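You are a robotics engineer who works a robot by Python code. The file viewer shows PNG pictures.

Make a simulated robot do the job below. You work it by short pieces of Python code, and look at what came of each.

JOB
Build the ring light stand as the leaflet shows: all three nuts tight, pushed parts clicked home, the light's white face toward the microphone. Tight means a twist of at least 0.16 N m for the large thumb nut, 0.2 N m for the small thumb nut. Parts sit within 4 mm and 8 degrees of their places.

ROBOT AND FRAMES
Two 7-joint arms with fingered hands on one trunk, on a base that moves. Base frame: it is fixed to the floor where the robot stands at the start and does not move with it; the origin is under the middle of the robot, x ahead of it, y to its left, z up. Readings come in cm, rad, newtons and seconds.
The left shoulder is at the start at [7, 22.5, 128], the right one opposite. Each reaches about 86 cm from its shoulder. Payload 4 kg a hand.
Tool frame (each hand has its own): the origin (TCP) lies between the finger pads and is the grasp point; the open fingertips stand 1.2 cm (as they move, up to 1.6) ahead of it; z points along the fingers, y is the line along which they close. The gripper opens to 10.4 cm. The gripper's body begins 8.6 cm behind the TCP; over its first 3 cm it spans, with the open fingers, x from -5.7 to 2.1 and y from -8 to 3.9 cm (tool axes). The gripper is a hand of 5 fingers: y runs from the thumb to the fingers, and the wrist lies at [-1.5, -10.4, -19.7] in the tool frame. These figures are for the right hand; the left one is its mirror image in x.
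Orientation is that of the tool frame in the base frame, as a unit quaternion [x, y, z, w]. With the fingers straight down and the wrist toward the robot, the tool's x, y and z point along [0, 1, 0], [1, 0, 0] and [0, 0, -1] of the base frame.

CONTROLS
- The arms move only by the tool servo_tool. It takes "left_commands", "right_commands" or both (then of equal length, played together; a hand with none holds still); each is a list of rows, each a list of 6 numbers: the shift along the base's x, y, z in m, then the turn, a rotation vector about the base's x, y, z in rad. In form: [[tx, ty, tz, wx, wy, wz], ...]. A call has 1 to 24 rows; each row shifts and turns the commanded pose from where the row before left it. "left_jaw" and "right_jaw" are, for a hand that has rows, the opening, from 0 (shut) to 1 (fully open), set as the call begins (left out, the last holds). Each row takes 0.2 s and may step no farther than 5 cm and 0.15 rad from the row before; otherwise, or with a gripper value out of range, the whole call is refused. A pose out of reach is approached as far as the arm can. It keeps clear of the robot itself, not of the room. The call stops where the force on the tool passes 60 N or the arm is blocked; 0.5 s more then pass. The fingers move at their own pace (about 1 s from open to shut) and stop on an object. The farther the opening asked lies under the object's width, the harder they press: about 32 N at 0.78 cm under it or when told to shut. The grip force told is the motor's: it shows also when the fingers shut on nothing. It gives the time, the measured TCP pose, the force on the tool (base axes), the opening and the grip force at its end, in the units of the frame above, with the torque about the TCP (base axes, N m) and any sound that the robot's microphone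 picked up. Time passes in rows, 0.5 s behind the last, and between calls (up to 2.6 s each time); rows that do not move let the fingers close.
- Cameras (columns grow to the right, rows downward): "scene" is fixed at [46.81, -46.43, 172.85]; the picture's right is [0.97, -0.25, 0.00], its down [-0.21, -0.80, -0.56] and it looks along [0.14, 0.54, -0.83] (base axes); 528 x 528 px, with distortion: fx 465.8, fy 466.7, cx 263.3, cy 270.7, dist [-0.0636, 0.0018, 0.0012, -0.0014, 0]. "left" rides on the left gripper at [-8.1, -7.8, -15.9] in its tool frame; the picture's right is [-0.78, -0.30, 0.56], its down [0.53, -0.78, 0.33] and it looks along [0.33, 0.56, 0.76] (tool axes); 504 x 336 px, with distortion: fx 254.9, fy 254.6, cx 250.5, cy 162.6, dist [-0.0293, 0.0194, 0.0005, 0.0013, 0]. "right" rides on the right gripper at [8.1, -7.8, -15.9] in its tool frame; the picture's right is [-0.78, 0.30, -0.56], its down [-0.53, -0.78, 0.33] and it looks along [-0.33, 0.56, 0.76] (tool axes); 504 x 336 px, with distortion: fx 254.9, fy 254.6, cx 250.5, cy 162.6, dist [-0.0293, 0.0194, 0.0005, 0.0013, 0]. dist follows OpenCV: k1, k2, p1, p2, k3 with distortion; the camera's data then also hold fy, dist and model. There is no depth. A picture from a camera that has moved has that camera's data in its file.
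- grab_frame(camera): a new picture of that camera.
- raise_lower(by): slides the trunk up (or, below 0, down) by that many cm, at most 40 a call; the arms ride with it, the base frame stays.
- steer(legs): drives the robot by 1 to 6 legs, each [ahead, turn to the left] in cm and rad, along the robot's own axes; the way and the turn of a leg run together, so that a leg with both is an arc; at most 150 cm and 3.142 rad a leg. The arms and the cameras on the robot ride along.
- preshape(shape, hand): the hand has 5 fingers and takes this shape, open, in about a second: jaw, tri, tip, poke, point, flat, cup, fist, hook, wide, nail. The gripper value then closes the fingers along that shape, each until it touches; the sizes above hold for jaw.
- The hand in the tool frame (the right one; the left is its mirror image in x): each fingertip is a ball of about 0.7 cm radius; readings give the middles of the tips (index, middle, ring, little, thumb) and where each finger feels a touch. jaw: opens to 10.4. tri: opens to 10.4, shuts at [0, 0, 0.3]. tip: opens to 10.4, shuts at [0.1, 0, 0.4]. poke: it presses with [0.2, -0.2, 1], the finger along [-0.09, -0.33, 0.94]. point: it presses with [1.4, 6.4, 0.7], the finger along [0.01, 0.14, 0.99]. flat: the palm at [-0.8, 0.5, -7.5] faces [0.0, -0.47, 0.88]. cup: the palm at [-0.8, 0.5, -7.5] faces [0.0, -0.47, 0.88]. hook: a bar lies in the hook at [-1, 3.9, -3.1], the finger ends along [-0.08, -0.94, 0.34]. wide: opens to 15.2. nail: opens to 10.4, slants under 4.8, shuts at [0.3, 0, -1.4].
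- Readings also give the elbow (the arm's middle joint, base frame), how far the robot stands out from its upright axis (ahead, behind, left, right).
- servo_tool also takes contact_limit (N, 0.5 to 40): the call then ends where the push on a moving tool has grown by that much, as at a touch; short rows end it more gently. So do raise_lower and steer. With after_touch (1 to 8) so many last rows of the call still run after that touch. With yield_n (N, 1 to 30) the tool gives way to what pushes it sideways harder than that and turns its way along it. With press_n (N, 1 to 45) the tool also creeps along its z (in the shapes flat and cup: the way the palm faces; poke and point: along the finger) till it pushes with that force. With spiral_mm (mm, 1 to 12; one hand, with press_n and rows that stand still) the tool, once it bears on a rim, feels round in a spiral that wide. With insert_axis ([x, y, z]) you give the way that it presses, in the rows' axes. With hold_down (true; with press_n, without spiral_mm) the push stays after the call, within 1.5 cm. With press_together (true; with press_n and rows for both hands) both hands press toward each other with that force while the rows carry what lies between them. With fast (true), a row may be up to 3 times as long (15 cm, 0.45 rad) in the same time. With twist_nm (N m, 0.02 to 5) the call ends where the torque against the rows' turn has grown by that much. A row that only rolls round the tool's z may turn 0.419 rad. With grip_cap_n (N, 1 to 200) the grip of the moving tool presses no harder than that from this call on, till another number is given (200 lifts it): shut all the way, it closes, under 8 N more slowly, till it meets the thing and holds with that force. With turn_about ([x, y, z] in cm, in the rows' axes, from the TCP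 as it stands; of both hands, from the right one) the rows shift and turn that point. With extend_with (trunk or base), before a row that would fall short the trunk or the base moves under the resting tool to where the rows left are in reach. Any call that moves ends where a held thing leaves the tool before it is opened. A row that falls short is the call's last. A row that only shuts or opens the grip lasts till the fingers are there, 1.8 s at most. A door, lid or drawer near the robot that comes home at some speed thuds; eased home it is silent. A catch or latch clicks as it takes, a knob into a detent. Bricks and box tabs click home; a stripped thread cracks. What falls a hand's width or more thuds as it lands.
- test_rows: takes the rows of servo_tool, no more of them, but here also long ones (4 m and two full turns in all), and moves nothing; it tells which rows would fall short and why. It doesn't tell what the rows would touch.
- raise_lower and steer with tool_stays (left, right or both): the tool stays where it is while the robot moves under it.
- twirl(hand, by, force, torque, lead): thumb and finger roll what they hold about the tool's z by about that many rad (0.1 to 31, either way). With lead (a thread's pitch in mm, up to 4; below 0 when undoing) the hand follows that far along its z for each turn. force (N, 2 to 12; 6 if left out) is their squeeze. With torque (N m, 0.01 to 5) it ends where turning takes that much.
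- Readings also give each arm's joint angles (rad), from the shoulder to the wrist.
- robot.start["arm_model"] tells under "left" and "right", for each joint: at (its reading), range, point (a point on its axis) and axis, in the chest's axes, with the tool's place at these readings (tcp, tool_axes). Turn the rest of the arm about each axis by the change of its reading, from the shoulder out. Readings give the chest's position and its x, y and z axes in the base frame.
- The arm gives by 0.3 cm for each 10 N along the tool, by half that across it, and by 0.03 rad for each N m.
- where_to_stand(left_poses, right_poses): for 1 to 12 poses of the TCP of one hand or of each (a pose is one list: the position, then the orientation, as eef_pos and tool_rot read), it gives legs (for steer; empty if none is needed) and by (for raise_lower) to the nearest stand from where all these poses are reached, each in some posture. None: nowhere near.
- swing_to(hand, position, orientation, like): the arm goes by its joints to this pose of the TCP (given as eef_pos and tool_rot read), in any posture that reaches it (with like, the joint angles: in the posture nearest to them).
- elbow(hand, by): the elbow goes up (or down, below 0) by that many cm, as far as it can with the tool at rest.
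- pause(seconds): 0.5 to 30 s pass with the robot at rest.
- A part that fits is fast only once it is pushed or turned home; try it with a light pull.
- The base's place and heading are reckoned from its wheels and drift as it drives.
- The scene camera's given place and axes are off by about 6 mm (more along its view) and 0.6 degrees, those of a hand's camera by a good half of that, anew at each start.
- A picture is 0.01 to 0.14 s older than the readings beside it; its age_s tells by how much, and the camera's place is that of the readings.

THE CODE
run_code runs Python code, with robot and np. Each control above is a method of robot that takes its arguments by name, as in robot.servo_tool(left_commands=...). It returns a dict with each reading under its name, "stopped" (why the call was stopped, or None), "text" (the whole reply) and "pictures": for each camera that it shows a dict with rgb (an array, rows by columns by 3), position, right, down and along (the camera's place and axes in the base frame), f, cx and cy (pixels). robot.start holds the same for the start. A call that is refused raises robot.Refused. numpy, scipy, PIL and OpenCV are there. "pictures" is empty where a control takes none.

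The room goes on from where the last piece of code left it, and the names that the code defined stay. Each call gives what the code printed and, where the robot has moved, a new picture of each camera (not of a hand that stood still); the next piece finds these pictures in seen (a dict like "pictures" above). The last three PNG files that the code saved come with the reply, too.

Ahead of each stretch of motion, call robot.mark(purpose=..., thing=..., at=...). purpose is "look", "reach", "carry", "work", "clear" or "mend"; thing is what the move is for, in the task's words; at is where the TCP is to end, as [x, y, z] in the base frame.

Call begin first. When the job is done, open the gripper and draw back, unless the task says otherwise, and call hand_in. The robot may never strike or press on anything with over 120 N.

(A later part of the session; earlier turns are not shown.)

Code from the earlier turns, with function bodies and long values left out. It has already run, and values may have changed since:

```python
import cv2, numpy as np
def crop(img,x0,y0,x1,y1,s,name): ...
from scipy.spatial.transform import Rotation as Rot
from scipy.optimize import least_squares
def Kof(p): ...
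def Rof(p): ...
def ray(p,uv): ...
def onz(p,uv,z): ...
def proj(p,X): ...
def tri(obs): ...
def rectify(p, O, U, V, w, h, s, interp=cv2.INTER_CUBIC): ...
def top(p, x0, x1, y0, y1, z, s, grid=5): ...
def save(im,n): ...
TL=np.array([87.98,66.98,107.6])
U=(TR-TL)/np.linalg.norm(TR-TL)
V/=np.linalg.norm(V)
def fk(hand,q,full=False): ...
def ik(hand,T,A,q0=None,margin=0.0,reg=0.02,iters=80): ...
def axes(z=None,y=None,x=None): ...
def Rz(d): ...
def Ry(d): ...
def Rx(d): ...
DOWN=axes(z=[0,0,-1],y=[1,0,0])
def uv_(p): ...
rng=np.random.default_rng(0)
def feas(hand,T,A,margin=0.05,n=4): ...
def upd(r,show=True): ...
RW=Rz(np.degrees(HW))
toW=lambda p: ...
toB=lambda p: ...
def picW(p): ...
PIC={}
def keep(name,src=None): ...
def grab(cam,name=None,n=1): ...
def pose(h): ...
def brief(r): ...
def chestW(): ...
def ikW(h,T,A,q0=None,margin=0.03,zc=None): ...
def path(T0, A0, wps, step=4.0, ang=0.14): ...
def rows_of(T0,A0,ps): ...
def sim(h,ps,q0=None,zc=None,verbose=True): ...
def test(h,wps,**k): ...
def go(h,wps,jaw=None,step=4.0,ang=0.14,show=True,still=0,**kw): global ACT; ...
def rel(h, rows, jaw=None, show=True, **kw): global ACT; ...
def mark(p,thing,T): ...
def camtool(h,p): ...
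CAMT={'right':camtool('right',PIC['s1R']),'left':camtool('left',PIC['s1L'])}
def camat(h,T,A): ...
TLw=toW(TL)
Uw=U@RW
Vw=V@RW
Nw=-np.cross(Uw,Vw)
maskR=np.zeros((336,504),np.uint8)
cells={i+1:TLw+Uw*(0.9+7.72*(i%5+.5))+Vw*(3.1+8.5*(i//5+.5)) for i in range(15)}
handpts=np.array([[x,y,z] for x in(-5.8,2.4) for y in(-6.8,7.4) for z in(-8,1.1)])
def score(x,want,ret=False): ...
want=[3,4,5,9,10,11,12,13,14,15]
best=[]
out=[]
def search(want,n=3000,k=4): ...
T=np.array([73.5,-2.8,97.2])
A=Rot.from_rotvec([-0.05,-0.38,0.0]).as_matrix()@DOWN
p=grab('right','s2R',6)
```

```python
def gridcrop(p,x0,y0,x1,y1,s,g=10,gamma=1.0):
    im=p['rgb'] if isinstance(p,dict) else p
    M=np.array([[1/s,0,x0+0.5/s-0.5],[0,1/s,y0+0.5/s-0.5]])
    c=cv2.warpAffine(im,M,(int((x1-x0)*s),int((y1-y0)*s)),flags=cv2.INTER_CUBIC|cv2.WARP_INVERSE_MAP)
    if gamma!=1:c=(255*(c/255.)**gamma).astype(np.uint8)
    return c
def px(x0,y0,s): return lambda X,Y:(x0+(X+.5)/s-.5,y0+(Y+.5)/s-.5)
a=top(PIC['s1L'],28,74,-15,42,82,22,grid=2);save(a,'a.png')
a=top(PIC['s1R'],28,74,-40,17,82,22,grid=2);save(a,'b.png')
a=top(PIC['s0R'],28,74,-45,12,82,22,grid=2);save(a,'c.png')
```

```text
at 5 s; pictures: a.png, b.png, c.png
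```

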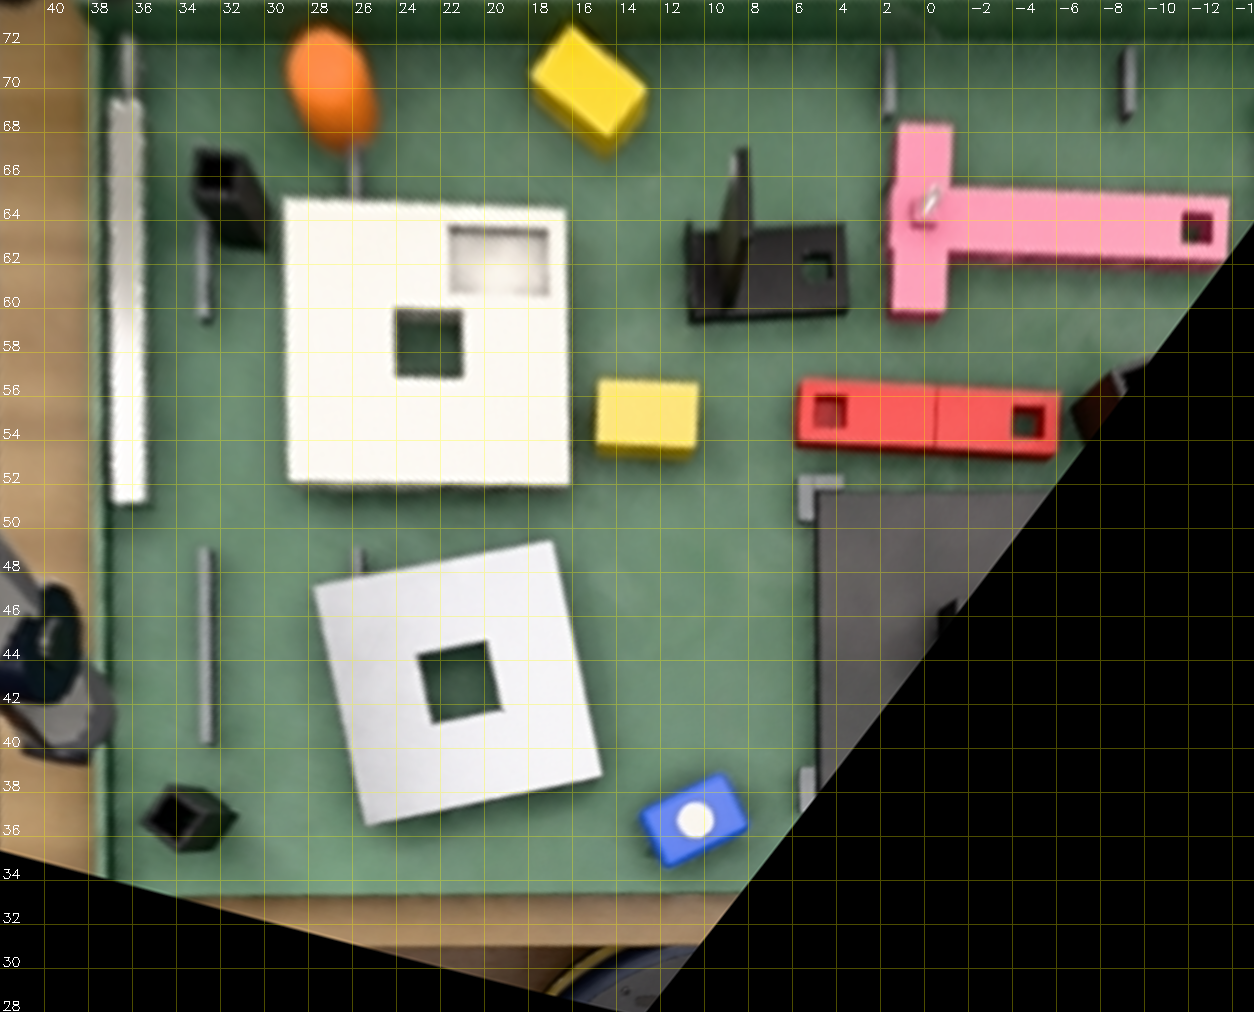

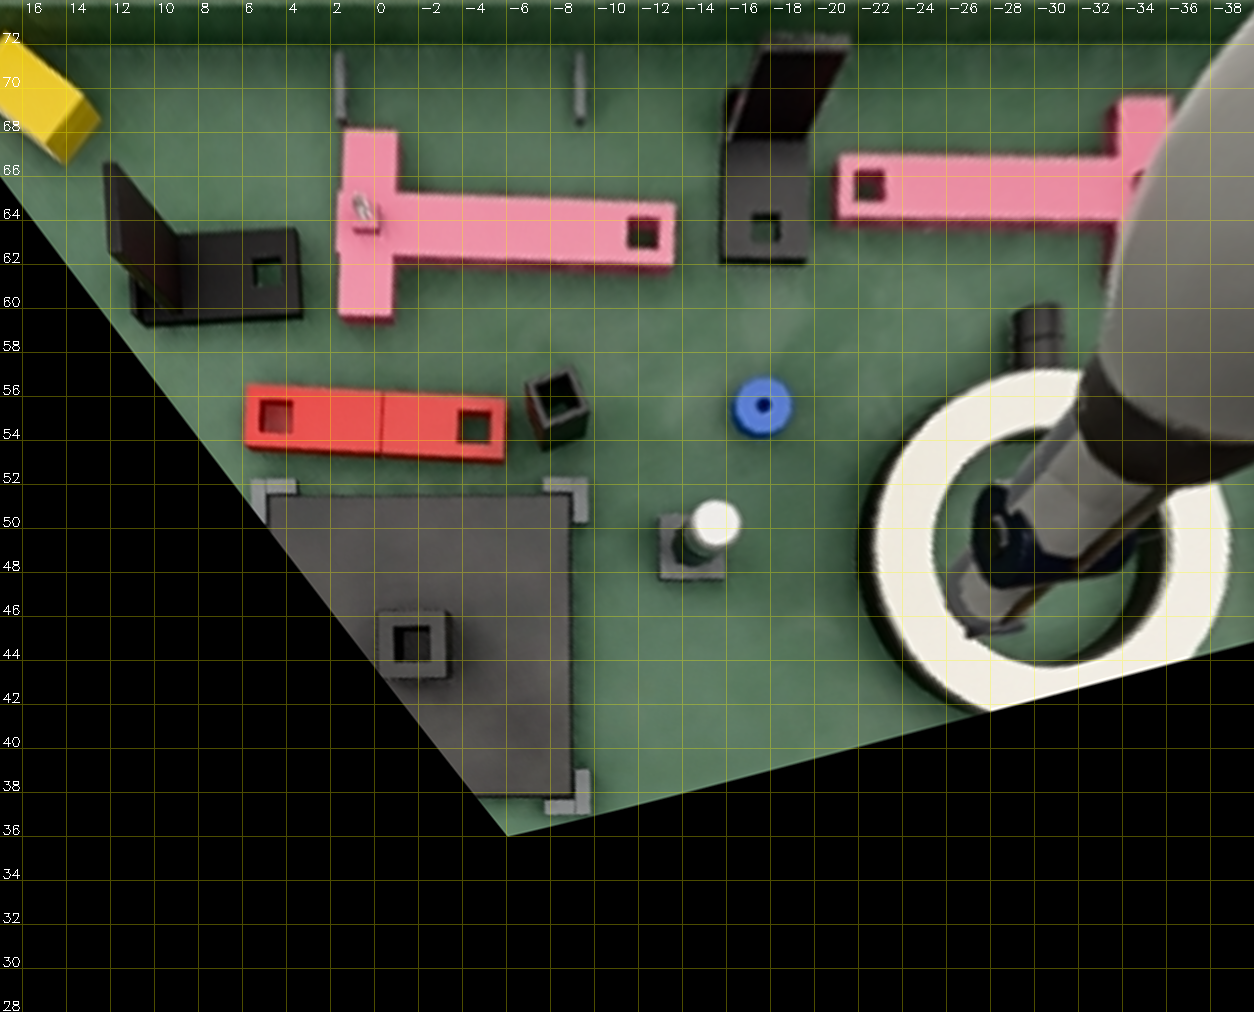

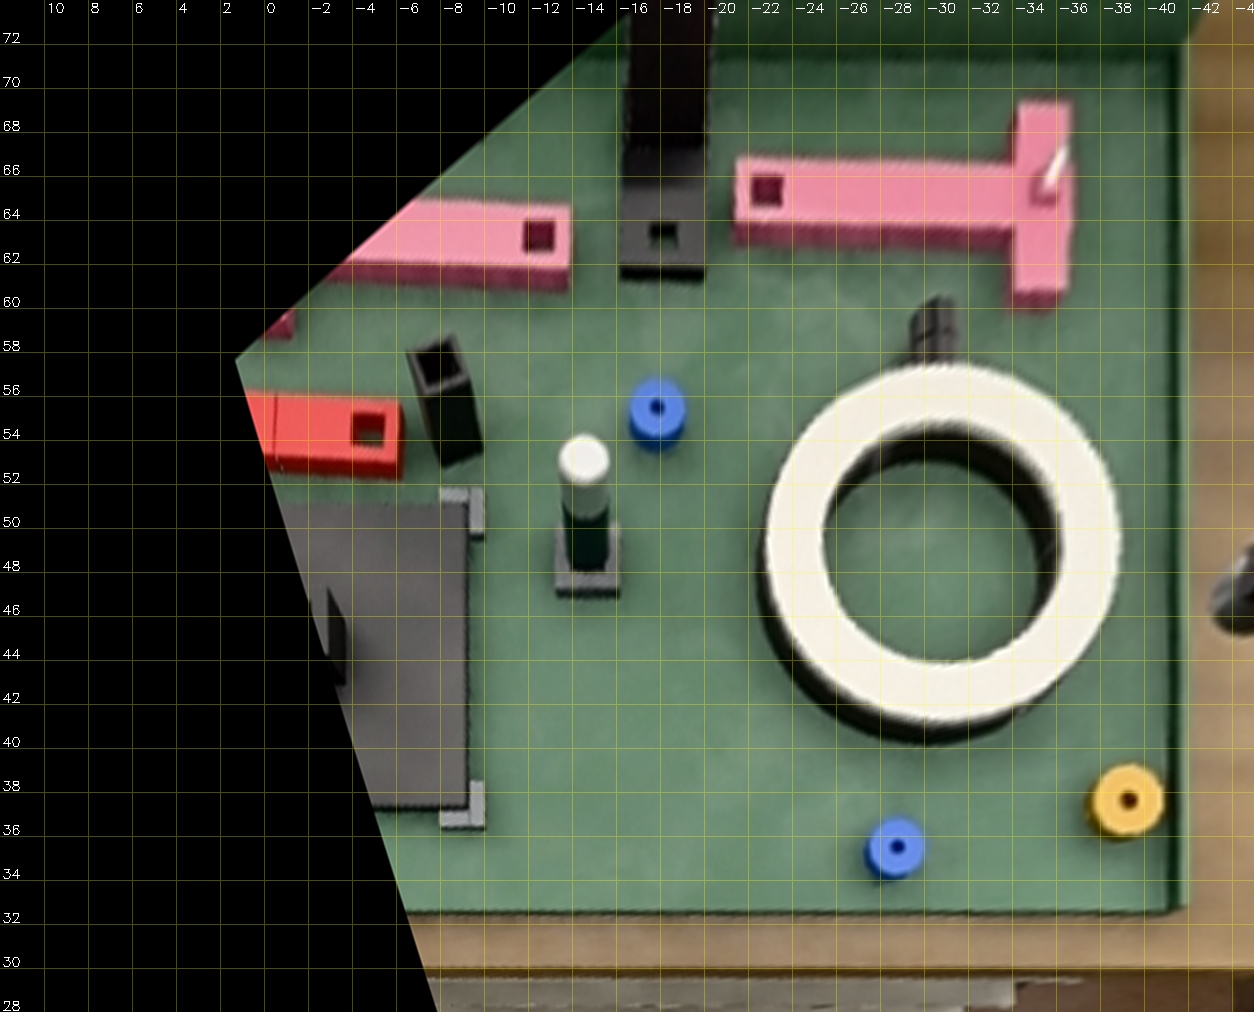

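```python
from scipy.ndimage import map_coordinates, gaussian_filter1d
def fproj(p,X):
    Xc=(X-p['position'])@(p['R'] if 'R' in p else Rof(p))
    x=Xc[:,0]/Xc[:,2];y=Xc[:,1]/Xc[:,2];k1,k2,p1,p2,k3=p['dist'];r2=x*x+y*y;f=1+k1*r2+k2*r2*r2
    return np.c_[(x*f+2*p1*x*y+p2*(r2+2*x*x))*p['f']+p['cx'],(y*f+p1*(r2+2*y*y)+2*p2*x*y)*p['fy']+p['cy']]
def seg(a,b,n=6,m=0.15):
    a=np.array(a,float);b=np.array(b,float);t=np.linspace(m,1-m,n)[:,None];d=(b-a)/np.linalg.norm(b-a)
    return np.c_[a+(b-a)*t,np.tile(d,(n,1))]
def rect(cx,cy,z,w,h,n=6,sides=(0,1,2,3),m=0.15):
    c=[(cx+w/2,cy+h/2,z),(cx+w/2,cy-h/2,z),(cx-w/2,cy-h/2,z),(cx-w/2,cy+h/2,z)] # sides: +x,-y,-x,+y
    return np.vstack([seg(c[i],c[(i+1)%4],n,m) for i in sides])
def circ(cx,cy,z,r,n=24,a0=0,a1=360):
    a=np.radians(np.linspace(a0,a1,n,endpoint=False));return np.c_[cx+r*np.cos(a),cy+r*np.sin(a),z+0*a,-np.sin(a),np.cos(a),0*a]
def place(E,t,R):
    if np.isscalar(R):R=Rz(R)
    return np.c_[E[:,:3]@R.T+t,E[:,3:]@R.T]
maskL=maskR[:,::-1].copy()
def measure(p,E,rng=2.0,mask=None,minc=6,gamma=1.0):
    uv=fproj(p,E[:,:3]);t=fproj(p,E[:,:3]+0.05*E[:,3:])-uv;t/=np.linalg.norm(t,axis=1)[:,None]+1e-9;n=np.c_[-t[:,1],t[:,0]]
    s=np.arange(-rng-1,rng+1.01,0.25);im=p['rgb'].astype(float);H,W=im.shape[:2]
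    if gamma!=1: im=255*(im/255)**gamma
    pts=uv[:,None,None,:]+s[None,:,None,None]*n[:,None,None,:]+np.array([-1,0,1.])[None,None,:,None]*t[:,None,None,:]
    pr=np.stack([map_coordinates(im[...,c],[pts[...,1],pts[...,0]],order=1,mode='nearest').mean(2) for c in range(3)],-1)
    g=np.linalg.norm(gaussian_filter1d(pr,1.8,axis=1,order=1,mode='nearest'),axis=2)*4
    gw=g*np.exp(-.5*(s/(rng*1.0))**2)
    pk=(g[:,1:-1]>=g[:,:-2])&(g[:,1:-1]>=g[:,2:]);gw=np.where(pk,gw[:,1:-1],0);k=gw.argmax(1)+1;i=np.arange(len(E))
    a,b,c=g[i,k-1],g[i,k],g[i,k+1];off=s[k]+0.25*np.clip(0.5*(a-c)/(a-2*b+c-1e-9),-1,1)
    ok=(gw.max(1)>0)&(b>minc)&(abs(off)<rng)&(uv[:,0]>3)&(uv[:,0]<W-4)&(uv[:,1]>3)&(uv[:,1]<H-4)&(((E[:,:3]-p['position'])@p['along'])>3)
    if mask is not None: ok&=mask[np.clip(uv[:,1],0,H-1).astype(int),np.clip(uv[:,0],0,W-1).astype(int)]==0
    return uv+off[:,None]*n,n,ok
def overlay(p,Es,s=5,pad=14,gamma=1.0,box=None,col=(255,0,255)):
    E=np.vstack(Es) if isinstance(Es,list) else Es
    uv=fproj(p,E[:,:3]);H,W=p['rgb'].shape[:2]
    if box is None: box=(max(0,int(uv[:,0].min())-pad),max(0,int(uv[:,1].min())-pad),min(W,int(uv[:,0].max())+pad),min(H,int(uv[:,1].max())+pad))
    if s is None or s>50: s=(s or 600)/max(box[2]-box[0],box[3]-box[1])
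    c=gridcrop(p,*box,s,gamma=gamma).copy()
    for u,v in uv: cv2.circle(c,(int(round(((u-box[0]+.5)*s-.5)*16)),int(round(((v-box[1]+.5)*s-.5)*16))),22,col,-1,cv2.LINE_AA,4)
    return c
def hcat(ims):
    H=max(i.shape[0] for i in ims);return np.hstack([np.pad(i,((0,H-i.shape[0]),(0,4),(0,0))) for i in ims])
def vcat(ims):
    W=max(i.shape[1] for i in ims);return np.vstack([np.pad(i,((0,4),(0,W-i.shape[1]),(0,0))) for i in ims])
# camera corrections: in the camera frame (t cm, rotvec deg)
CAL={'L':np.zeros(6),'R':np.zeros(6),'S':np.zeros(6),'odo':np.zeros(3)}
def cor(name,cal=None,ex=None):
    cal=CAL if cal is None else cal
    p=dict(PIC[name]);R=Rof(p);c=cal[name[-1]];t=p['position']+R@c[:3];R=R@Rot.from_rotvec(np.radians(c[3:])).as_matrix()
    if name in('s0L','s0R'):
        o=cal['odo'];t=Rz(o[2])@t+[o[0],o[1],0];R=Rz(o[2])@R
    if ex is not None: t=t+ex[:3];R=Rot.from_rotvec(np.radians(ex[3:])).as_matrix()@R
    p['position']=t;p['R']=R;p['right'],p['down'],p['along']=R.T;return p
MOD={
 'grey':(lambda a:place(np.vstack([rect(0,0,0,a[4],a[4],10),rect(0,0,0,a[5],a[5],4,m=.25)]),a[:3],a[3]),[43,21.2,82,12,11,3.25]),
 'white':(lambda a:place(np.vstack([rect(0,0,0,a[4],a[4],10),rect(0,0,0,a[5],a[5],4,m=.25),rect(a[6],a[7],0,a[8],a[9],3,sides=(0,1),m=.25)]),a[:3],a[3]),[58.4,22.6,82,-1.2,12.7,3.1,3.8,-3.25,3.1,4.5]),
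 'red':(lambda a:place(np.vstack([rect(0,0,0,a[4],a[5],10,sides=(0,2)),rect(0,0,0,a[4],a[5],3,sides=(1,3),m=.25),rect(0,a[6],0,a[8],a[8],2,m=.35),rect(0,a[7],0,a[9],a[9],2,m=.35)]),a[:3],a[3]),[54.8,0,81.8,-2.7,2.8,11.7,4.45,-4.5,1.5,1.5]),
 'pinkA':(lambda a:place(np.vstack([seg((a[4]/2,0,0),(a[4]/2,11,0),10,0),seg((-a[4]/2,0,0),(-a[4]/2,10,0),10,0),seg((-1,-a[5],0),(1,-a[5],0),3),rect(0,0,0,a[6],a[6],2,m=.35),rect(0,a[7],0,a[8],a[9],2,sides=(0,2),m=.3)]+[seg((s*2,a[7]+t*a[9]/2,0),(s*3.8,a[7]+t*a[9]/2,0),3) for s in(1,-1) for t in(1,-1)]),a[:3],a[3]),[63.45,-12.2,82,-2,2.8,1.4,1.45,12.5,8.4,2.4]),
 'base':(lambda a:place(rect(0,0,0,a[4],a[4],10,m=.18),a[:3],a[3]),[44.65,-2.1,81.2,0,14]),
 'ring':(lambda a:place(np.vstack([circ(0,0,0,a[3],36),circ(0,0,0,a[4],24)]),a[:3],0.),[49.3,-30.7,82.4,8,5.4]),
 'yel2':(lambda a:place(rect(0,0,0,a[4],a[5],4,m=.2),a[:3],a[3]),[55.1,12.6,82.3,-2,3,4.5]),
 'yel1':(lambda a:place(rect(0,0,0,a[4],a[5],4,m=.2),a[:3],a[3]),[70.2,15.3,82.3,-40,3,4.4]),
}
MOD['pinkB']=(MOD['pinkA'][0],[65.55,-22.6,82,179.3,2.8,1.4,1.45,12.5,8.4,2.4])
PAR={k:np.array(v[1],float) for k,v in MOD.items()}
save(vcat([hcat([overlay(cor(n),[MOD[k][0](PAR[k]) for k in MOD],2,box=b) for n,b in row]) for row in[[('s0S',(110,120,480,460)),('s0L',(190,0,504,336))],[('s1L',(220,0,504,336)),('s1R',(0,0,300,336))]]]),'a.png')
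r=robot.grab_frame(camera='right');print(r.keys())
```

```text
dict_keys(['stopped', 'text', 'taken', 'pictures'])
at 5 s; pictures: a.png
```

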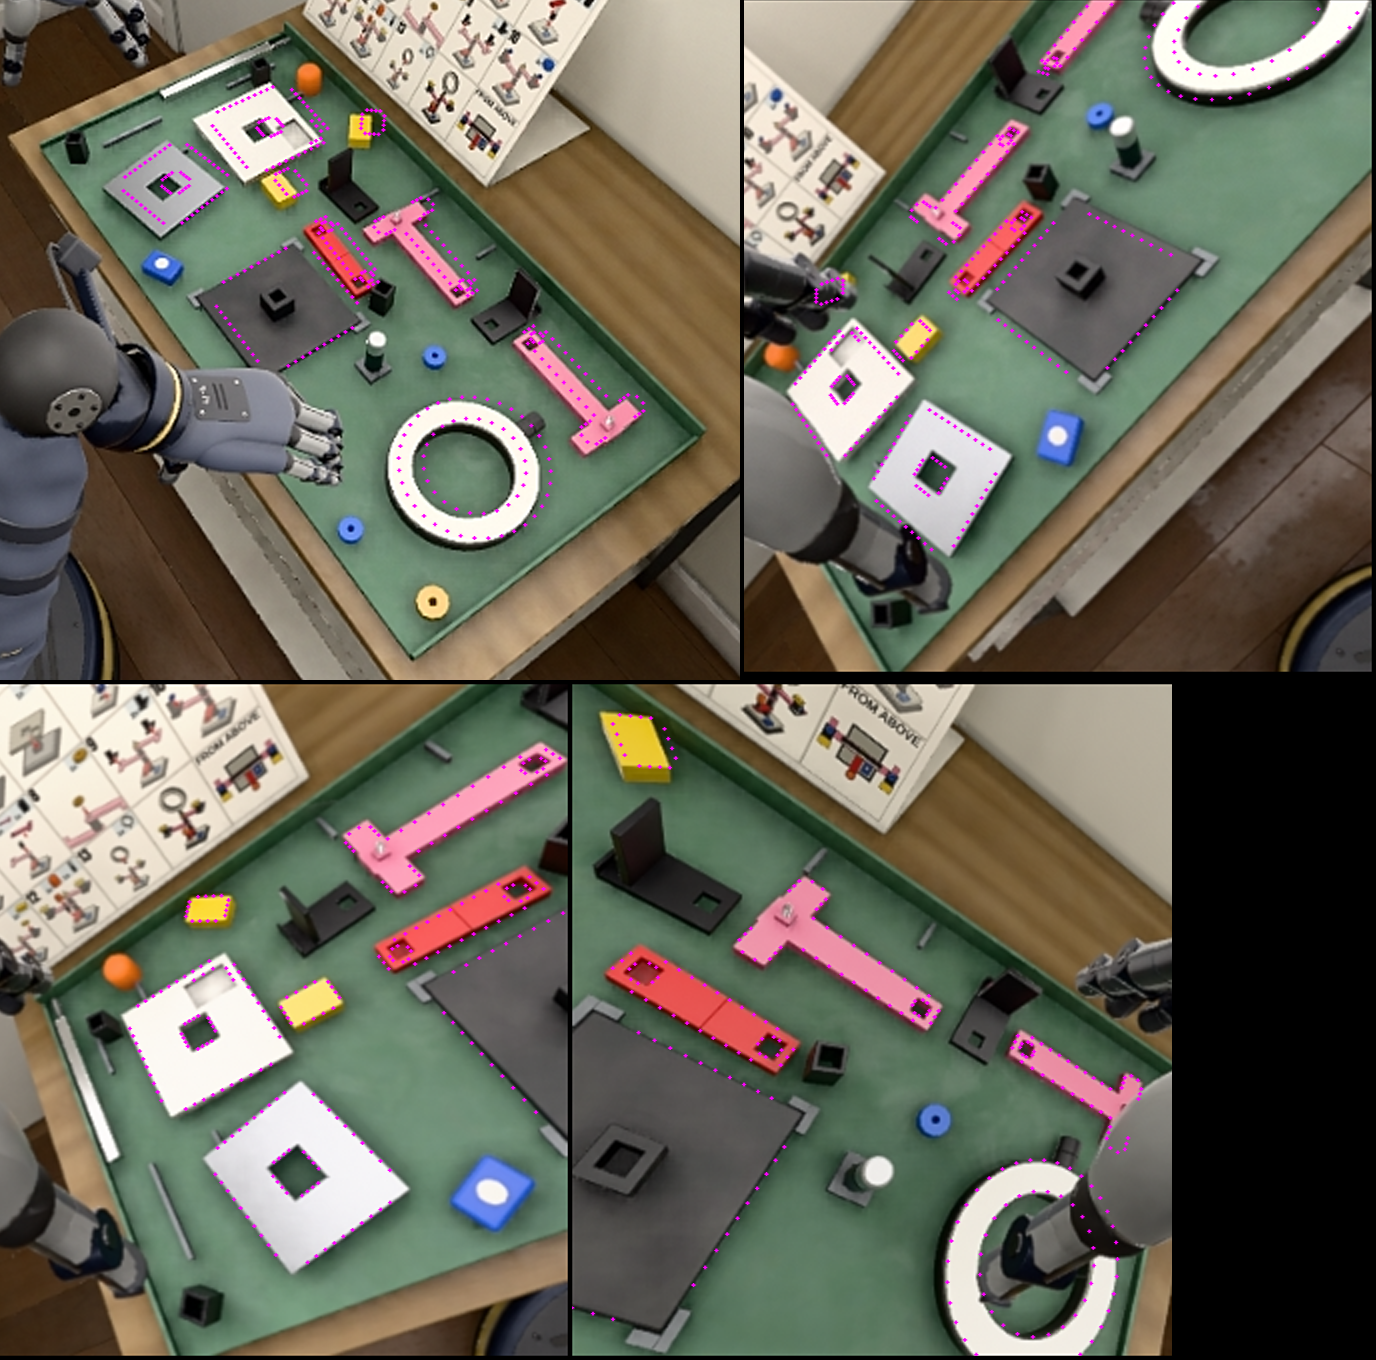

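```python
OBS={}
def addobs(name,f,d):
    for k,v in d.items(): OBS.setdefault(k,[]).append((name,np.array(f(*v))))
addobs('s0S',px(110,120,3),dict(gNL=(157,285),gFL=(250,211),gFR=(336,284),gNR=(241,355),wNL=(290,182),wFL=(402,124),wFR=(483,209),wNR=(367,273),nutA=(652,533),nutB=(526,793),nutL=(649,902),pA=(686,438),pB=(795,514),rT=(538,424),rB=(478,345),boss=(415,442),btn=(243,396),mic=(565,509)))
addobs('s0L',px(190,0,3.5),dict(gNL=(363,973),gFL=(219,851),gFR=(316,700),gNR=(470,799),wNL=(172,808),wFL=(76,686),wFR=(191,557),wNR=(298,662),nutA=(622,199),pA=(469,231),pB=(547,97),rT=(488,378),rB=(387,491),boss=(584,471),btn=(548,763),mic=(662,220)))
addobs('s0R',px(0,0,4),dict(nutA=(547,271),nutB=(724,737),nutL=(940,738),pA=(459,92),pB=(688,166),rT=(183,146),mic=(454,280)))
addobs('s1L',px(220,60,4.2),dict(gNL=(615,988),gFL=(427,745),gFR=(632,581),gNR=(860,808),wNL=(361,657),wFL=(255,443),wFR=(472,312),wNR=(616,520),rB=(840,303),rT=(1089,177),btn=(1033,813)))
addobs('s1R',px(0,0,3.8),dict(rB=(136,545),rT=(377,689),pA=(662,614),pB=(863,692),nutA=(691,828),boss=(92,902),mic=(582,926)))
addobs('s0S',lambda a,b:(a,b),dict(lTL=(306,29),lTR=(420.2,109.6),lBR=(353.3,213)))
addobs('s0L',px(60,0,5),dict(lTL=(68,700),lTR=(542,18),lBR=(1004,430)))
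addobs('s1R',px(0,0,3.8),dict(lBR=(592,284)))
addobs('s2R',lambda a,b:(a,b),dict(lTR=(303,36),lBR=(147.5,240.5)))
PT={k:tri([(PIC[n],uv) for n,uv in v])[0] for k,v in OBS.items()}
EX={}
VIS={}  # picture -> list of models
def masks(n): return maskR if n[-1]=='R' else maskL if n[-1]=='L' else None
def BA(useedges=False,rng=2.0,verbose=True,fixed={}):
    global CAL
    pics=sorted({n for v in OBS.values() for n,_ in v}|set(VIS));hp=[n for n in pics if n[-1]!='S']
    mods=sorted({m for v in VIS.values() for m in v}) if useedges else []
    M={}
    if useedges:
        for n,ms in VIS.items():
            p=cor(n,ex=EX.get(n))
            for m in ms: M[n,m]=measure(p,MOD[m][0](PAR[m]),rng,masks(n))
    blocks=[('c',k,CAL[k]) for k in CAL]+[('e',n,EX.get(n,np.zeros(6))) for n in hp]+[('p',k,PT[k]) for k in PT]+[('m',k,PAR[k]) for k in mods]
    x0=np.concatenate([b[2] for b in blocks]);idx=np.cumsum([0]+[len(b[2]) for b in blocks])
    def un(x):
        D={'c':{},'e':{},'p':{},'m':{}}
        for i,b in enumerate(blocks):D[b[0]][b[1]]=x[idx[i]:idx[i+1]]
        return D
    def f(x):
        D=un(x);c=D['c'];cams={n:cor(n,c,D['e'].get(n)) for n in pics};r=[]
        for k in 'LR': r.append(c[k]/np.array([.2,.2,.35,.25,.25,.25]))
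        r.append(c['S']/np.array([.6,.6,1,.6,.6,.6]));r.append(c['odo']/np.array([.6,.6,.6]))
        for n in hp:r.append(D['e'][n]/np.array([.05,.05,.05,.06,.06,.06]))
        for k,v in OBS.items():
            for n,uv in v:r.append((fproj(cams[n],D['p'][k][None])[0]-uv)/0.5)
        Es={m:MOD[m][0](D['m'][m]) for m in mods}
        for m in mods:
            r.append((D['m'][m]-MOD[m][1])/3)
        for (n,m),(q,nn,ok) in M.items():
            e=((fproj(cams[n],Es[m][ok,:3])-q[ok])*nn[ok]).sum(1)
            r.append(np.sign(e)*np.sqrt(np.log1p((e/0.5)**2))*0.6)
        return np.concatenate(r)
    s=least_squares(f,x0,max_nfev=15);D=un(s.x);CAL=dict(D['c']);EX.update(D['e']);PT.update(D['p']);PAR.update(D['m'])
    if verbose:
        print('cost',s.cost,len(s.fun));print(CAL)
        print({k:v.round(2).tolist() for k,v in PT.items()})
        for m in mods:print(m,PAR[m])
    return s
BA()
```

```text
cost 20.100916195768672 187
{'L': array([ 0.06,  0.03,  0.06, -0.28,  0.04,  0.07]), 'R': array([-0.03, -0.01,  0.13, -0.19,  0.15, -0.07]), 'S': array([ 0.36, -0.16,  1.06,  0.25,  0.35,  0.05]), 'odo': array([0.3 , 0.18, 0.24])}
{'gNL': [36.24, 25.17, 82.08], 'gFL': [46.83, 27.42, 82.8], 'gFR': [49.19, 16.91, 81.67], 'gNR': [38.49, 14.62, 81.76], 'wNL': [51.54, 28.46, 82.62], 'wFL': [63.65, 28.59, 83.33], 'wFR': [63.88, 16.29, 82.36], 'wNR': [51.66, 16.06, 82.11], 'nutA': [55.42, -17.75, 82.23], 'nutB': [35.81, -28.67, 82.0], 'nutL': [37.97, -39.12, 82.06], 'pA': [63.32, -12.37, 82.02], 'pB': [65.49, -22.64, 82.06], 'rT': [54.54, -4.69, 81.95], 'rB': [55.04, 4.31, 81.97], 'boss': [44.58, -2.28, 84.53], 'btn': [36.5, 10.41, 82.54], 'mic': [49.19, -14.65, 87.24], 'lTL': [92.43, 40.82, 106.65], 'lTR': [92.81, -1.09, 106.51], 'lBR': [77.9, -1.11, 80.47]}
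at 5 s; pictures: none, as the robot has not moved
```

```python
PAR['grey'][:3]=[42.7,21.0,82.1];PAR['white'][:3]=[57.8,22.4,82.5];PAR['white'][4]=12.4;PAR['red'][:3]=[54.8,-0.15,81.95];PAR['pinkA'][:3]=PT['pA'];PAR['pinkB'][:3]=PT['pB'];PAR['base'][:3]=[44.58,-2.28,81.4];PAR['ring'][:3]=[49.3,-30.7,82.6]
PAR['yel2'][:3]=[54.7,12.4,82.6];PAR['yel1'][:3]=[69.5,15.1,82.6]
VIS.update({'s0S':['grey','white','red','pinkA','pinkB','base','ring','yel1','yel2'],'s0L':['grey','white','red','pinkA','pinkB','base','ring','yel2'],'s0R':['red','pinkA','pinkB','base','ring'],'s1L':['grey','white','red','pinkA','base','yel1','yel2'],'s1R':['red','pinkA','pinkB','base','ring','yel1']})
BA(True,2.5,False);BA(True,1.6,False);BA(True,1.2)
save(vcat([hcat([overlay(cor(n,ex=EX.get(n)),[MOD[k][0](PAR[k]) for k in MOD],2.2,box=b) for n,b in row]) for row in[[('s0S',(130,130,440,410)),('s0L',(190,0,504,290))],[('s1L',(220,0,504,310)),('s1R',(0,0,300,336))]]]),'a.png')
```

```text
cost 58.56099264861939 1547
{'L': array([ 0.05,  0.01,  0.03, -0.26,  0.12,  0.03]), 'R': array([-0.05,  0.01,  0.15, -0.12,  0.25, -0.09]), 'S': array([ 0.24, -0.2 ,  1.1 ,  0.22,  0.44, -0.01]), 'odo': array([0.33, 0.18, 0.25])}
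{'gNL': [36.24, 25.1, 82.03], 'gFL': [46.85, 27.36, 82.73], 'gFR': [49.2, 16.83, 81.65], 'gNR': [38.5, 14.54, 81.75], 'wNL': [51.57, 28.41, 82.55], 'wFL': [63.68, 28.53, 83.27], 'wFR': [63.89, 16.21, 82.36], 'wNR': [51.68, 15.98, 82.1], 'nutA': [55.45, -17.79, 82.27], 'nutB': [35.86, -28.71, 82.06], 'nutL': [38.02, -39.15, 82.14], 'pA': [63.35, -12.41, 82.05], 'pB': [65.51, -22.67, 82.11], 'rT': [54.53, -4.76, 82.04], 'rB': [55.04, 4.23, 82.03], 'boss': [44.62, -2.33, 84.5], 'btn': [36.5, 10.32, 82.56], 'mic': [49.22, -14.69, 87.27], 'lTL': [92.47, 40.84, 106.56], 'lTR': [92.8, -1.1, 106.52], 'lBR': [77.95, -1.14, 80.47]}
base [44.44 -2.23 81.61  0.32 14.05]
grey [42.71 20.99 82.28 11.5  10.99  3.21]
pinkA [ 63.35 -12.41  82.01  -2.01   2.84   1.41   1.42  12.47   8.43   2.43]
pinkB [ 65.52 -22.7   82.   179.26   2.85   1.39   1.42  12.5    8.44   2.41]
red [54.78 -0.27 82.06 -3.1   2.78 11.72  4.47 -4.48  1.52  1.5 ]
ring [ 48.98 -30.41  82.97   7.85   5.31]
white [57.89 22.35 82.42 -0.62 12.6   3.07  3.73 -3.18  3.07  4.46]
yel1 [ 69.43  15.17  82.62 -39.61   2.94   4.46]
yel2 [54.65 12.53 82.67 -2.1   2.86  4.46]
at 5 s; pictures: a.png
```

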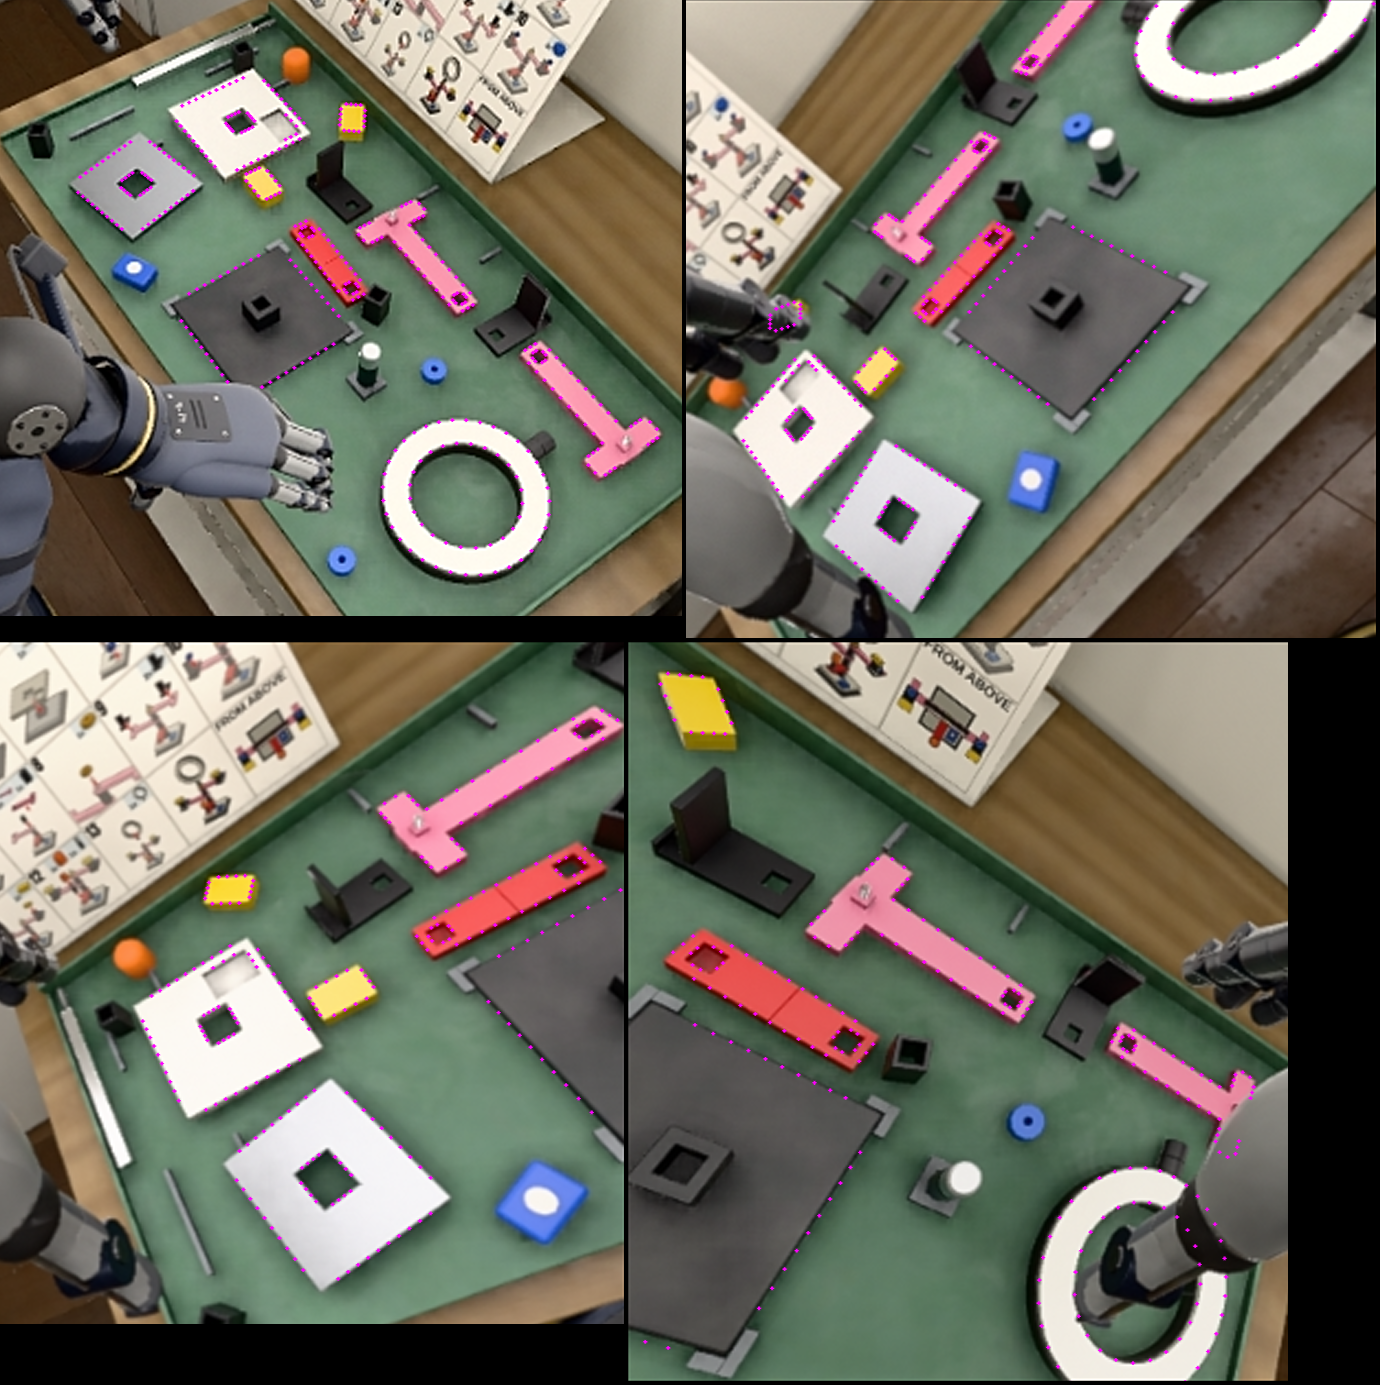

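```python
def RT(a,rx,ry): return Rx(rx)@Ry(ry)@Rz(a)
MOD['grey']=(lambda a:place(np.vstack([rect(0,0,0,a[4],a[4],10),rect(0,0,0,a[5],a[5],4,m=.25)]),a[:3],RT(a[3],a[6],a[7])),[42.7,21,82.1,11.5,11,3.2,3,-1])
MOD['white']=(lambda a:place(np.vstack([rect(0,0,0,a[4],a[4],10),rect(0,0,0,a[5],a[5],4,m=.25),rect(a[6],a[7],0,a[8],a[9],3,sides=(0,1),m=.25)]),a[:3],RT(a[3],a[10],a[11])),[57.7,22.3,82.6,-0.6,12.4,3.07,3.73,-3.18,3.07,4.46,3,-2])
MOD['base']=(MOD['base'][0],[44.6,-2.3,81.5,0.3,13.8])
MOD['boss']=(lambda a:place(np.vstack([rect(0,0,0,a[4],a[4],3,m=.25),rect(0,0,0,a[5],a[5],3,m=.3)]),a[:3],a[3]),[44.62,-2.3,84.4,0.3,2.85,1.5])
for k in('grey','white','base','boss'):PAR[k]=np.array(MOD[k][1],float)
for n in('s0S','s0L','s1R'):VIS[n].append('boss')
BA(True,2.2,False);BA(True,1.5,False);BA(True,1.2)
C=lambda n:cor(n,ex=EX.get(n))
save(vcat([hcat([overlay(C(n),[MOD[k][0](PAR[k]) for k in ms],450,gamma=g) for n in ns]) for ms,ns,g in[(['base','boss'],['s0L','s1R','s0S'],.6),(['grey','white'],['s0L','s1L','s0S'],1)]]),'a.png')
```

```text
cost 45.77708276338603 1631
{'L': array([ 0.03,  0.02,  0.03, -0.26,  0.13,  0.06]), 'R': array([-0.04,  0.03,  0.15, -0.13,  0.2 , -0.08]), 'S': array([ 0.33, -0.23,  1.09,  0.21,  0.38,  0.06]), 'odo': array([0.34, 0.21, 0.23])}
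{'gNL': [36.23, 25.11, 82.13], 'gFL': [46.82, 27.36, 82.82], 'gFR': [49.17, 16.85, 81.71], 'gNR': [38.47, 14.56, 81.82], 'wNL': [51.53, 28.4, 82.63], 'wFL': [63.65, 28.53, 83.33], 'wFR': [63.86, 16.22, 82.39], 'wNR': [51.65, 16.0, 82.15], 'nutA': [55.41, -17.77, 82.27], 'nutB': [35.82, -28.68, 82.08], 'nutL': [37.98, -39.12, 82.13], 'pA': [63.31, -12.4, 82.05], 'pB': [65.47, -22.66, 82.1], 'rT': [54.5, -4.74, 82.05], 'rB': [55.01, 4.25, 82.04], 'boss': [44.59, -2.31, 84.51], 'btn': [36.48, 10.35, 82.62], 'mic': [49.19, -14.67, 87.26], 'lTL': [92.46, 40.79, 106.58], 'lTR': [92.79, -1.11, 106.5], 'lBR': [77.9, -1.14, 80.48]}
base [44.53 -2.24 81.85  0.25 13.64]
boss [44.61 -2.23 84.19  0.54  2.83  1.55]
grey [42.66 20.96 82.44 12.07 10.88  3.17  4.32 -0.72]
pinkA [ 63.32 -12.4   82.01  -2.04   2.84   1.41   1.42  12.47   8.43   2.43]
pinkB [ 65.48 -22.68  81.98 179.21   2.85   1.39   1.42  12.49   8.43   2.41]
red [54.75 -0.25 82.08 -3.11  2.78 11.72  4.47 -4.48  1.52  1.5 ]
ring [ 48.94 -30.39  82.96   7.85   5.31]
white [57.69 22.28 82.77  0.8  12.43  3.03  3.78 -3.19  3.1   4.46  4.93 -0.13]
yel1 [ 69.4   15.18  82.63 -39.62   2.93   4.46]
yel2 [54.62 12.55 82.7  -2.13  2.86  4.46]
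at 5 s; pictures: a.png
```

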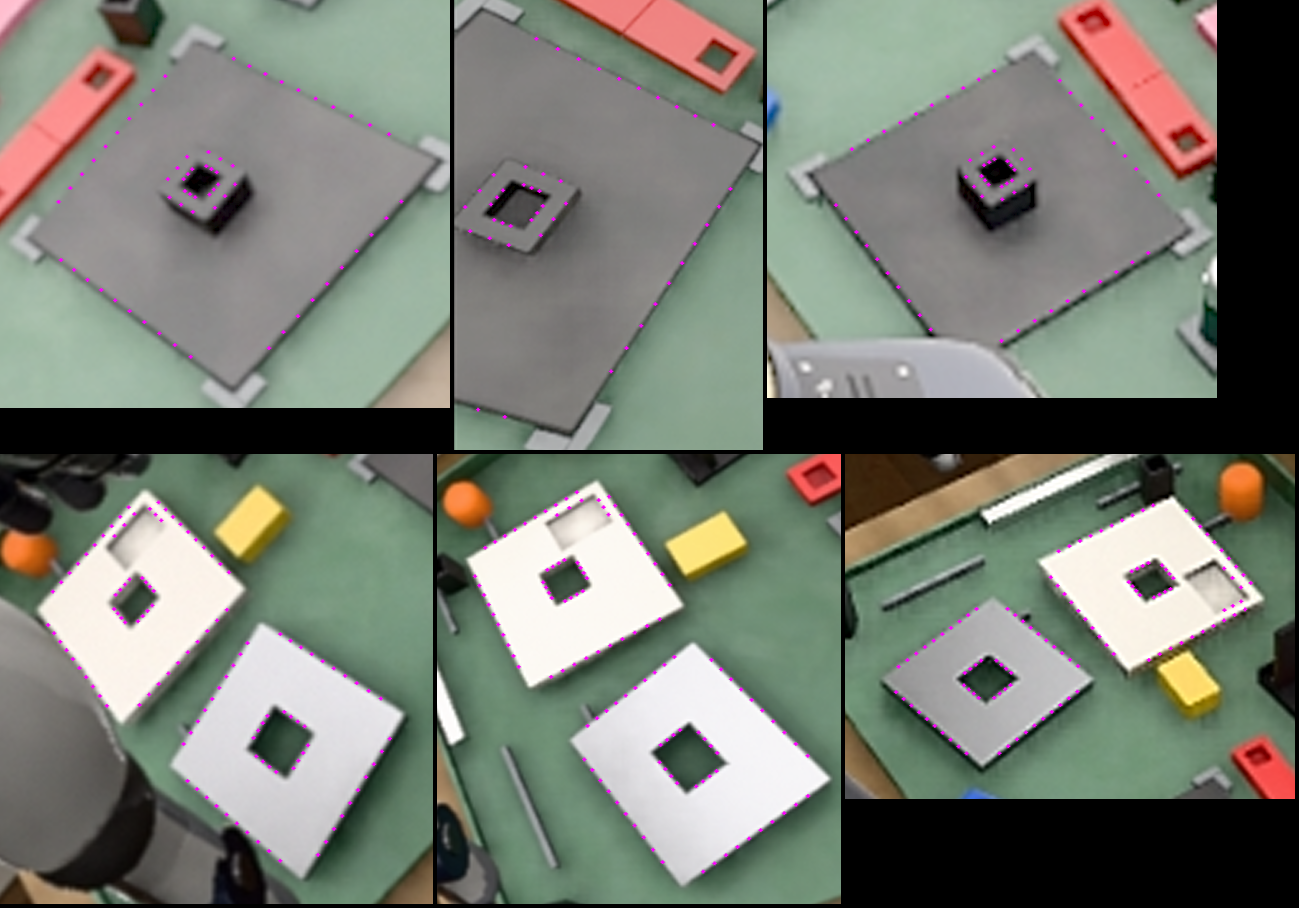

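```python
CAMT={'right':(np.array([8.1,-7.8,-15.9]),CAMT['right'][1]),'left':(np.array([-8.1,-7.8,-15.9]),CAMT['left'][1])}
PC=np.array([44.6,-2.27])
def obs_score(x,h,targets,ret=False,ymax=-17):
    T=x[:3];A=Rot.from_rotvec(x[3:]).as_matrix()@DOWN
    hp=handpts*([1,1,1] if h=='right' else [-1,1,1]);hp=T+hp@A.T;sg=1 if h=='right' else -1
    p=camat(h,T,A);X=np.array(targets);d=(X-p['position'])
    if (d@p['along']).min()<5:return -1e3
    uv=proj(p,X);m=maskR if h=='right' else maskL
    pen=sum(max(0,15-u)+max(0,u-490)+max(0,15-v)+max(0,v-320) for u,v in uv)*.3+sum(10*m[int(np.clip(v,0,335)),int(np.clip(u,0,503))] for u,v in uv)
    pen+=3*max(0,(sg*hp[:,1]).max()-sg*ymax)+3*max(0,91-hp[:,2].min())
    if ret:return p['position'],uv
    return -np.linalg.norm(d,axis=1).mean()-pen-0.5*abs(p['position'][0]-PC[0])-2*np.linalg.norm(x[3:])
tg=[[PC[0]+a,PC[1],z] for a in(-4,4) for z in(83,95,106)]
res=[]
for k in range(4):
    c=[np.r_[rng.uniform([40,-40,90],[70,-18,115]),rng.normal(size=3)*.7] for i in range(800)]
    x=max(c,key=lambda x:obs_score(x,'right',tg));s=obs_score(x,'right',tg)
    for i in range(1500):
        y=x+rng.normal(size=6)*np.array([1.2,1.2,1.2,.05,.05,.05])*rng.uniform(.2,1.5);t=obs_score(y,'right',tg)
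        if t>s:s,x=t,y
    A=Rot.from_rotvec(x[3:]).as_matrix()@DOWN;res.append(x)
    print(round(s,1),x,obs_score(x,'right',tg,True)[0],'y',A[:,1],'z',A[:,2],ikW('right',x[:3],A))
for nm,T,yaws in[('grey',[42.7,21,82.2],(12,-78)),('white',[57.7,22.3,82.5],(0,90)),('base',[44.6,-2.3,83],(0,-90))]:
    for y in yaws:print(nm,y,ikW('left',T,Rz(y)@DOWN))
```

```text
-38.0 [ 44.37 -21.06 107.48   0.22   0.42   0.18] [ 43.06 -17.8  126.64] y [ 0.9   0.22 -0.38] z [-0.42  0.18 -0.89] (array([ 0.66,  0.66, -0.29,  2.05,  1.15, -1.98,  0.67]), 3.51854061812131e-05)
-38.3 [ 41.87 -19.55 105.03   0.32   0.96  -0.17] [ 52.01 -17.31 121.51] y [ 0.57 -0.   -0.82] z [-0.77  0.34 -0.53] (array([ 0.86,  0.76, -0.69,  1.75,  1.54, -1.98,  1.1 ]), 3.710912894348619e-05)
-36.9 [ 43.43 -20.59 108.18   0.17   0.54   0.07] [ 44.73 -15.72 126.99] y [ 0.86  0.11 -0.5 ] z [-0.51  0.14 -0.85] (array([ 0.83,  0.76, -0.53,  2.02,  1.27, -1.98,  0.88]), 3.589160406491269e-05)
-36.4 [ 42.67 -19.93 103.75   0.53   0.5   -0.1 ] [ 44.5  -21.34 123.09] y [ 0.87  0.03 -0.48] z [-0.43  0.51 -0.74] (array([ 0.4 ,  0.69, -0.15,  2.08,  1.21, -1.81,  0.93]), 0.0005098781461424395)
grey 12 (array([ 0.11,  0.73, -0.75,  2.07,  0.01, -1.31,  1.16]), 3.645147019274907e-05)
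grey -78 (array([ 0.21,  0.78, -0.53,  1.74,  1.31, -1.14, -1.  ]), 0.0006708764877378007)
white 0 (array([ 0.39,  0.54, -0.61,  1.59,  0.3 , -1.08,  0.6 ]), 0.00011343102717760209)
white 90 (array([ 0.69,  0.18, -0.74,  1.12, -0.02, -1.9 ,  2.02]), 0.0003193488726717114)
base 0 (array([ 0.46,  0.22, -1.16,  1.77, -0.09, -1.5 ,  1.18]), 3.523113946183884e-05)
base -90 (array([ 0.59,  0.33, -0.98,  1.55,  1.09, -1.14, -0.75]), 0.0001726626028428421)
at 5 s; pictures: none, as the robot has not moved
```

```python
tg=[[PC[0]+a,PC[1],z] for a in(-3,3) for z in(83,92,102)]
def sc2(x):
    A=Rot.from_rotvec(x[3:]).as_matrix()@DOWN;c=x[:3]+A@CAMT['right'][0]
    return obs_score(x,'right',tg,ymax=-16)+1.0*np.linalg.norm(x[3:])-1.0*max(0,c[2]-106)+0.3*abs(c[0]-PC[0])
res=[]
for k in range(4):
    c=[np.r_[rng.uniform([40,-40,90],[70,-18,115]),rng.normal(size=3)*.7] for i in range(800)]
    x=max(c,key=sc2);s=sc2(x)
    for i in range(1500):
        y=x+rng.normal(size=6)*np.array([1.2,1.2,1.2,.05,.05,.05])*rng.uniform(.2,1.5);t=sc2(y)
        if t>s:s,x=t,y
    A=Rot.from_rotvec(x[3:]).as_matrix()@DOWN;res.append(x)
    print(round(s,1),x,obs_score(x,'right',tg,True)[0],'y',A[:,1],'z',A[:,2],ikW('right',x[:3],A))
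```

```text
-39.8 [ 54.29 -22.88  96.63   0.38  -0.58   1.44] [ 43.74 -37.46 104.08] y [0.03 0.81 0.59] z [ 0.14  0.58 -0.8 ] (array([ 0.96,  0.98, -1.3 ,  1.26, -0.42,  1.09,  1.24]), 4.60709049081362e-05)
-36.6 [ 49.58 -22.16  97.03   0.42  -0.58   0.78] [ 33.87 -29.93 105.52] y [0.57 0.53 0.62] z [ 0.32  0.55 -0.77] (array([ 0.51,  1.26, -1.05,  1.84,  0.01,  0.34,  1.18]), 3.3130658641815915e-05)
-36.5 [ 48.12 -18.63  98.81   0.31   1.59  -0.32] [ 66.19 -17.29 105.93] y [-0.04 -0.   -1.  ] z [-0.92  0.39  0.03] (array([ 1.33,  0.37, -1.83,  0.62,  2.28, -1.98,  0.66]), 0.0003787454544095183)
-37.0 [ 53.94 -20.57  99.25   0.87  -0.58   0.77] [ 40.68 -33.33 105.63] y [0.6  0.35 0.72] z [ 0.14  0.84 -0.52] (array([ 0.22,  0.6 , -0.12,  1.44,  2.17, -1.06, -1.06]), 0.000451267278095128)
at 5 s; pictures: none, as the robot has not moved
```

```python
tg=[[PC[0],PC[1],z] for z in(83,88,93,98,103)]
for T,A in[([52,-22,94],Rz(45)@DOWN),([52,-22,94],Rx(15)@Rz(45)@DOWN),([52,-22,94],Rx(25)@Ry(-10)@Rz(35)@DOWN),([52,-22,96],Rx(30)@Ry(-15)@Rz(30)@DOWN)]:
    p=camat('right',T,A);print(p['position'],proj(p,tg).round().tolist(),ikW('right',T,A))
```

```text
[ 40.76 -21.79 109.9 ] [[71.0, 67.0], [71.0, 32.0], [72.0, -18.0], [71.0, -96.0], [61.0, -255.0]] (array([ 0.48,  0.82, -0.55,  1.85,  1.08, -1.16, -0.21]), 4.9385691877830644e-05)
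[ 40.76 -25.91 109.41] [[77.0, 119.0], [76.0, 86.0], [74.0, 42.0], [71.0, -19.0], [64.0, -111.0]] (array([ 0.3 ,  0.73, -0.29,  1.76,  1.31, -1.12, -0.43]), 0.0003971245275225776)
[ 38.37 -25.85 107.37] [[28.0, 171.0], [23.0, 132.0], [16.0, 83.0], [7.0, 18.0], [-9.0, -77.0]] (array([ 0.13,  0.86, -0.31,  1.85,  1.37, -0.68, -0.3 ]), 0.00016864323079331234)
[ 37.45 -25.58 108.44] [[7.0, 221.0], [-0.0, 183.0], [-10.0, 135.0], [-23.0, 74.0], [-43.0, -10.0]] (array([ 0.02,  0.83, -0.21,  1.92,  1.31, -0.59, -0.18]), 0.001060431949617473)
at 5 s; pictures: none, as the robot has not moved
```

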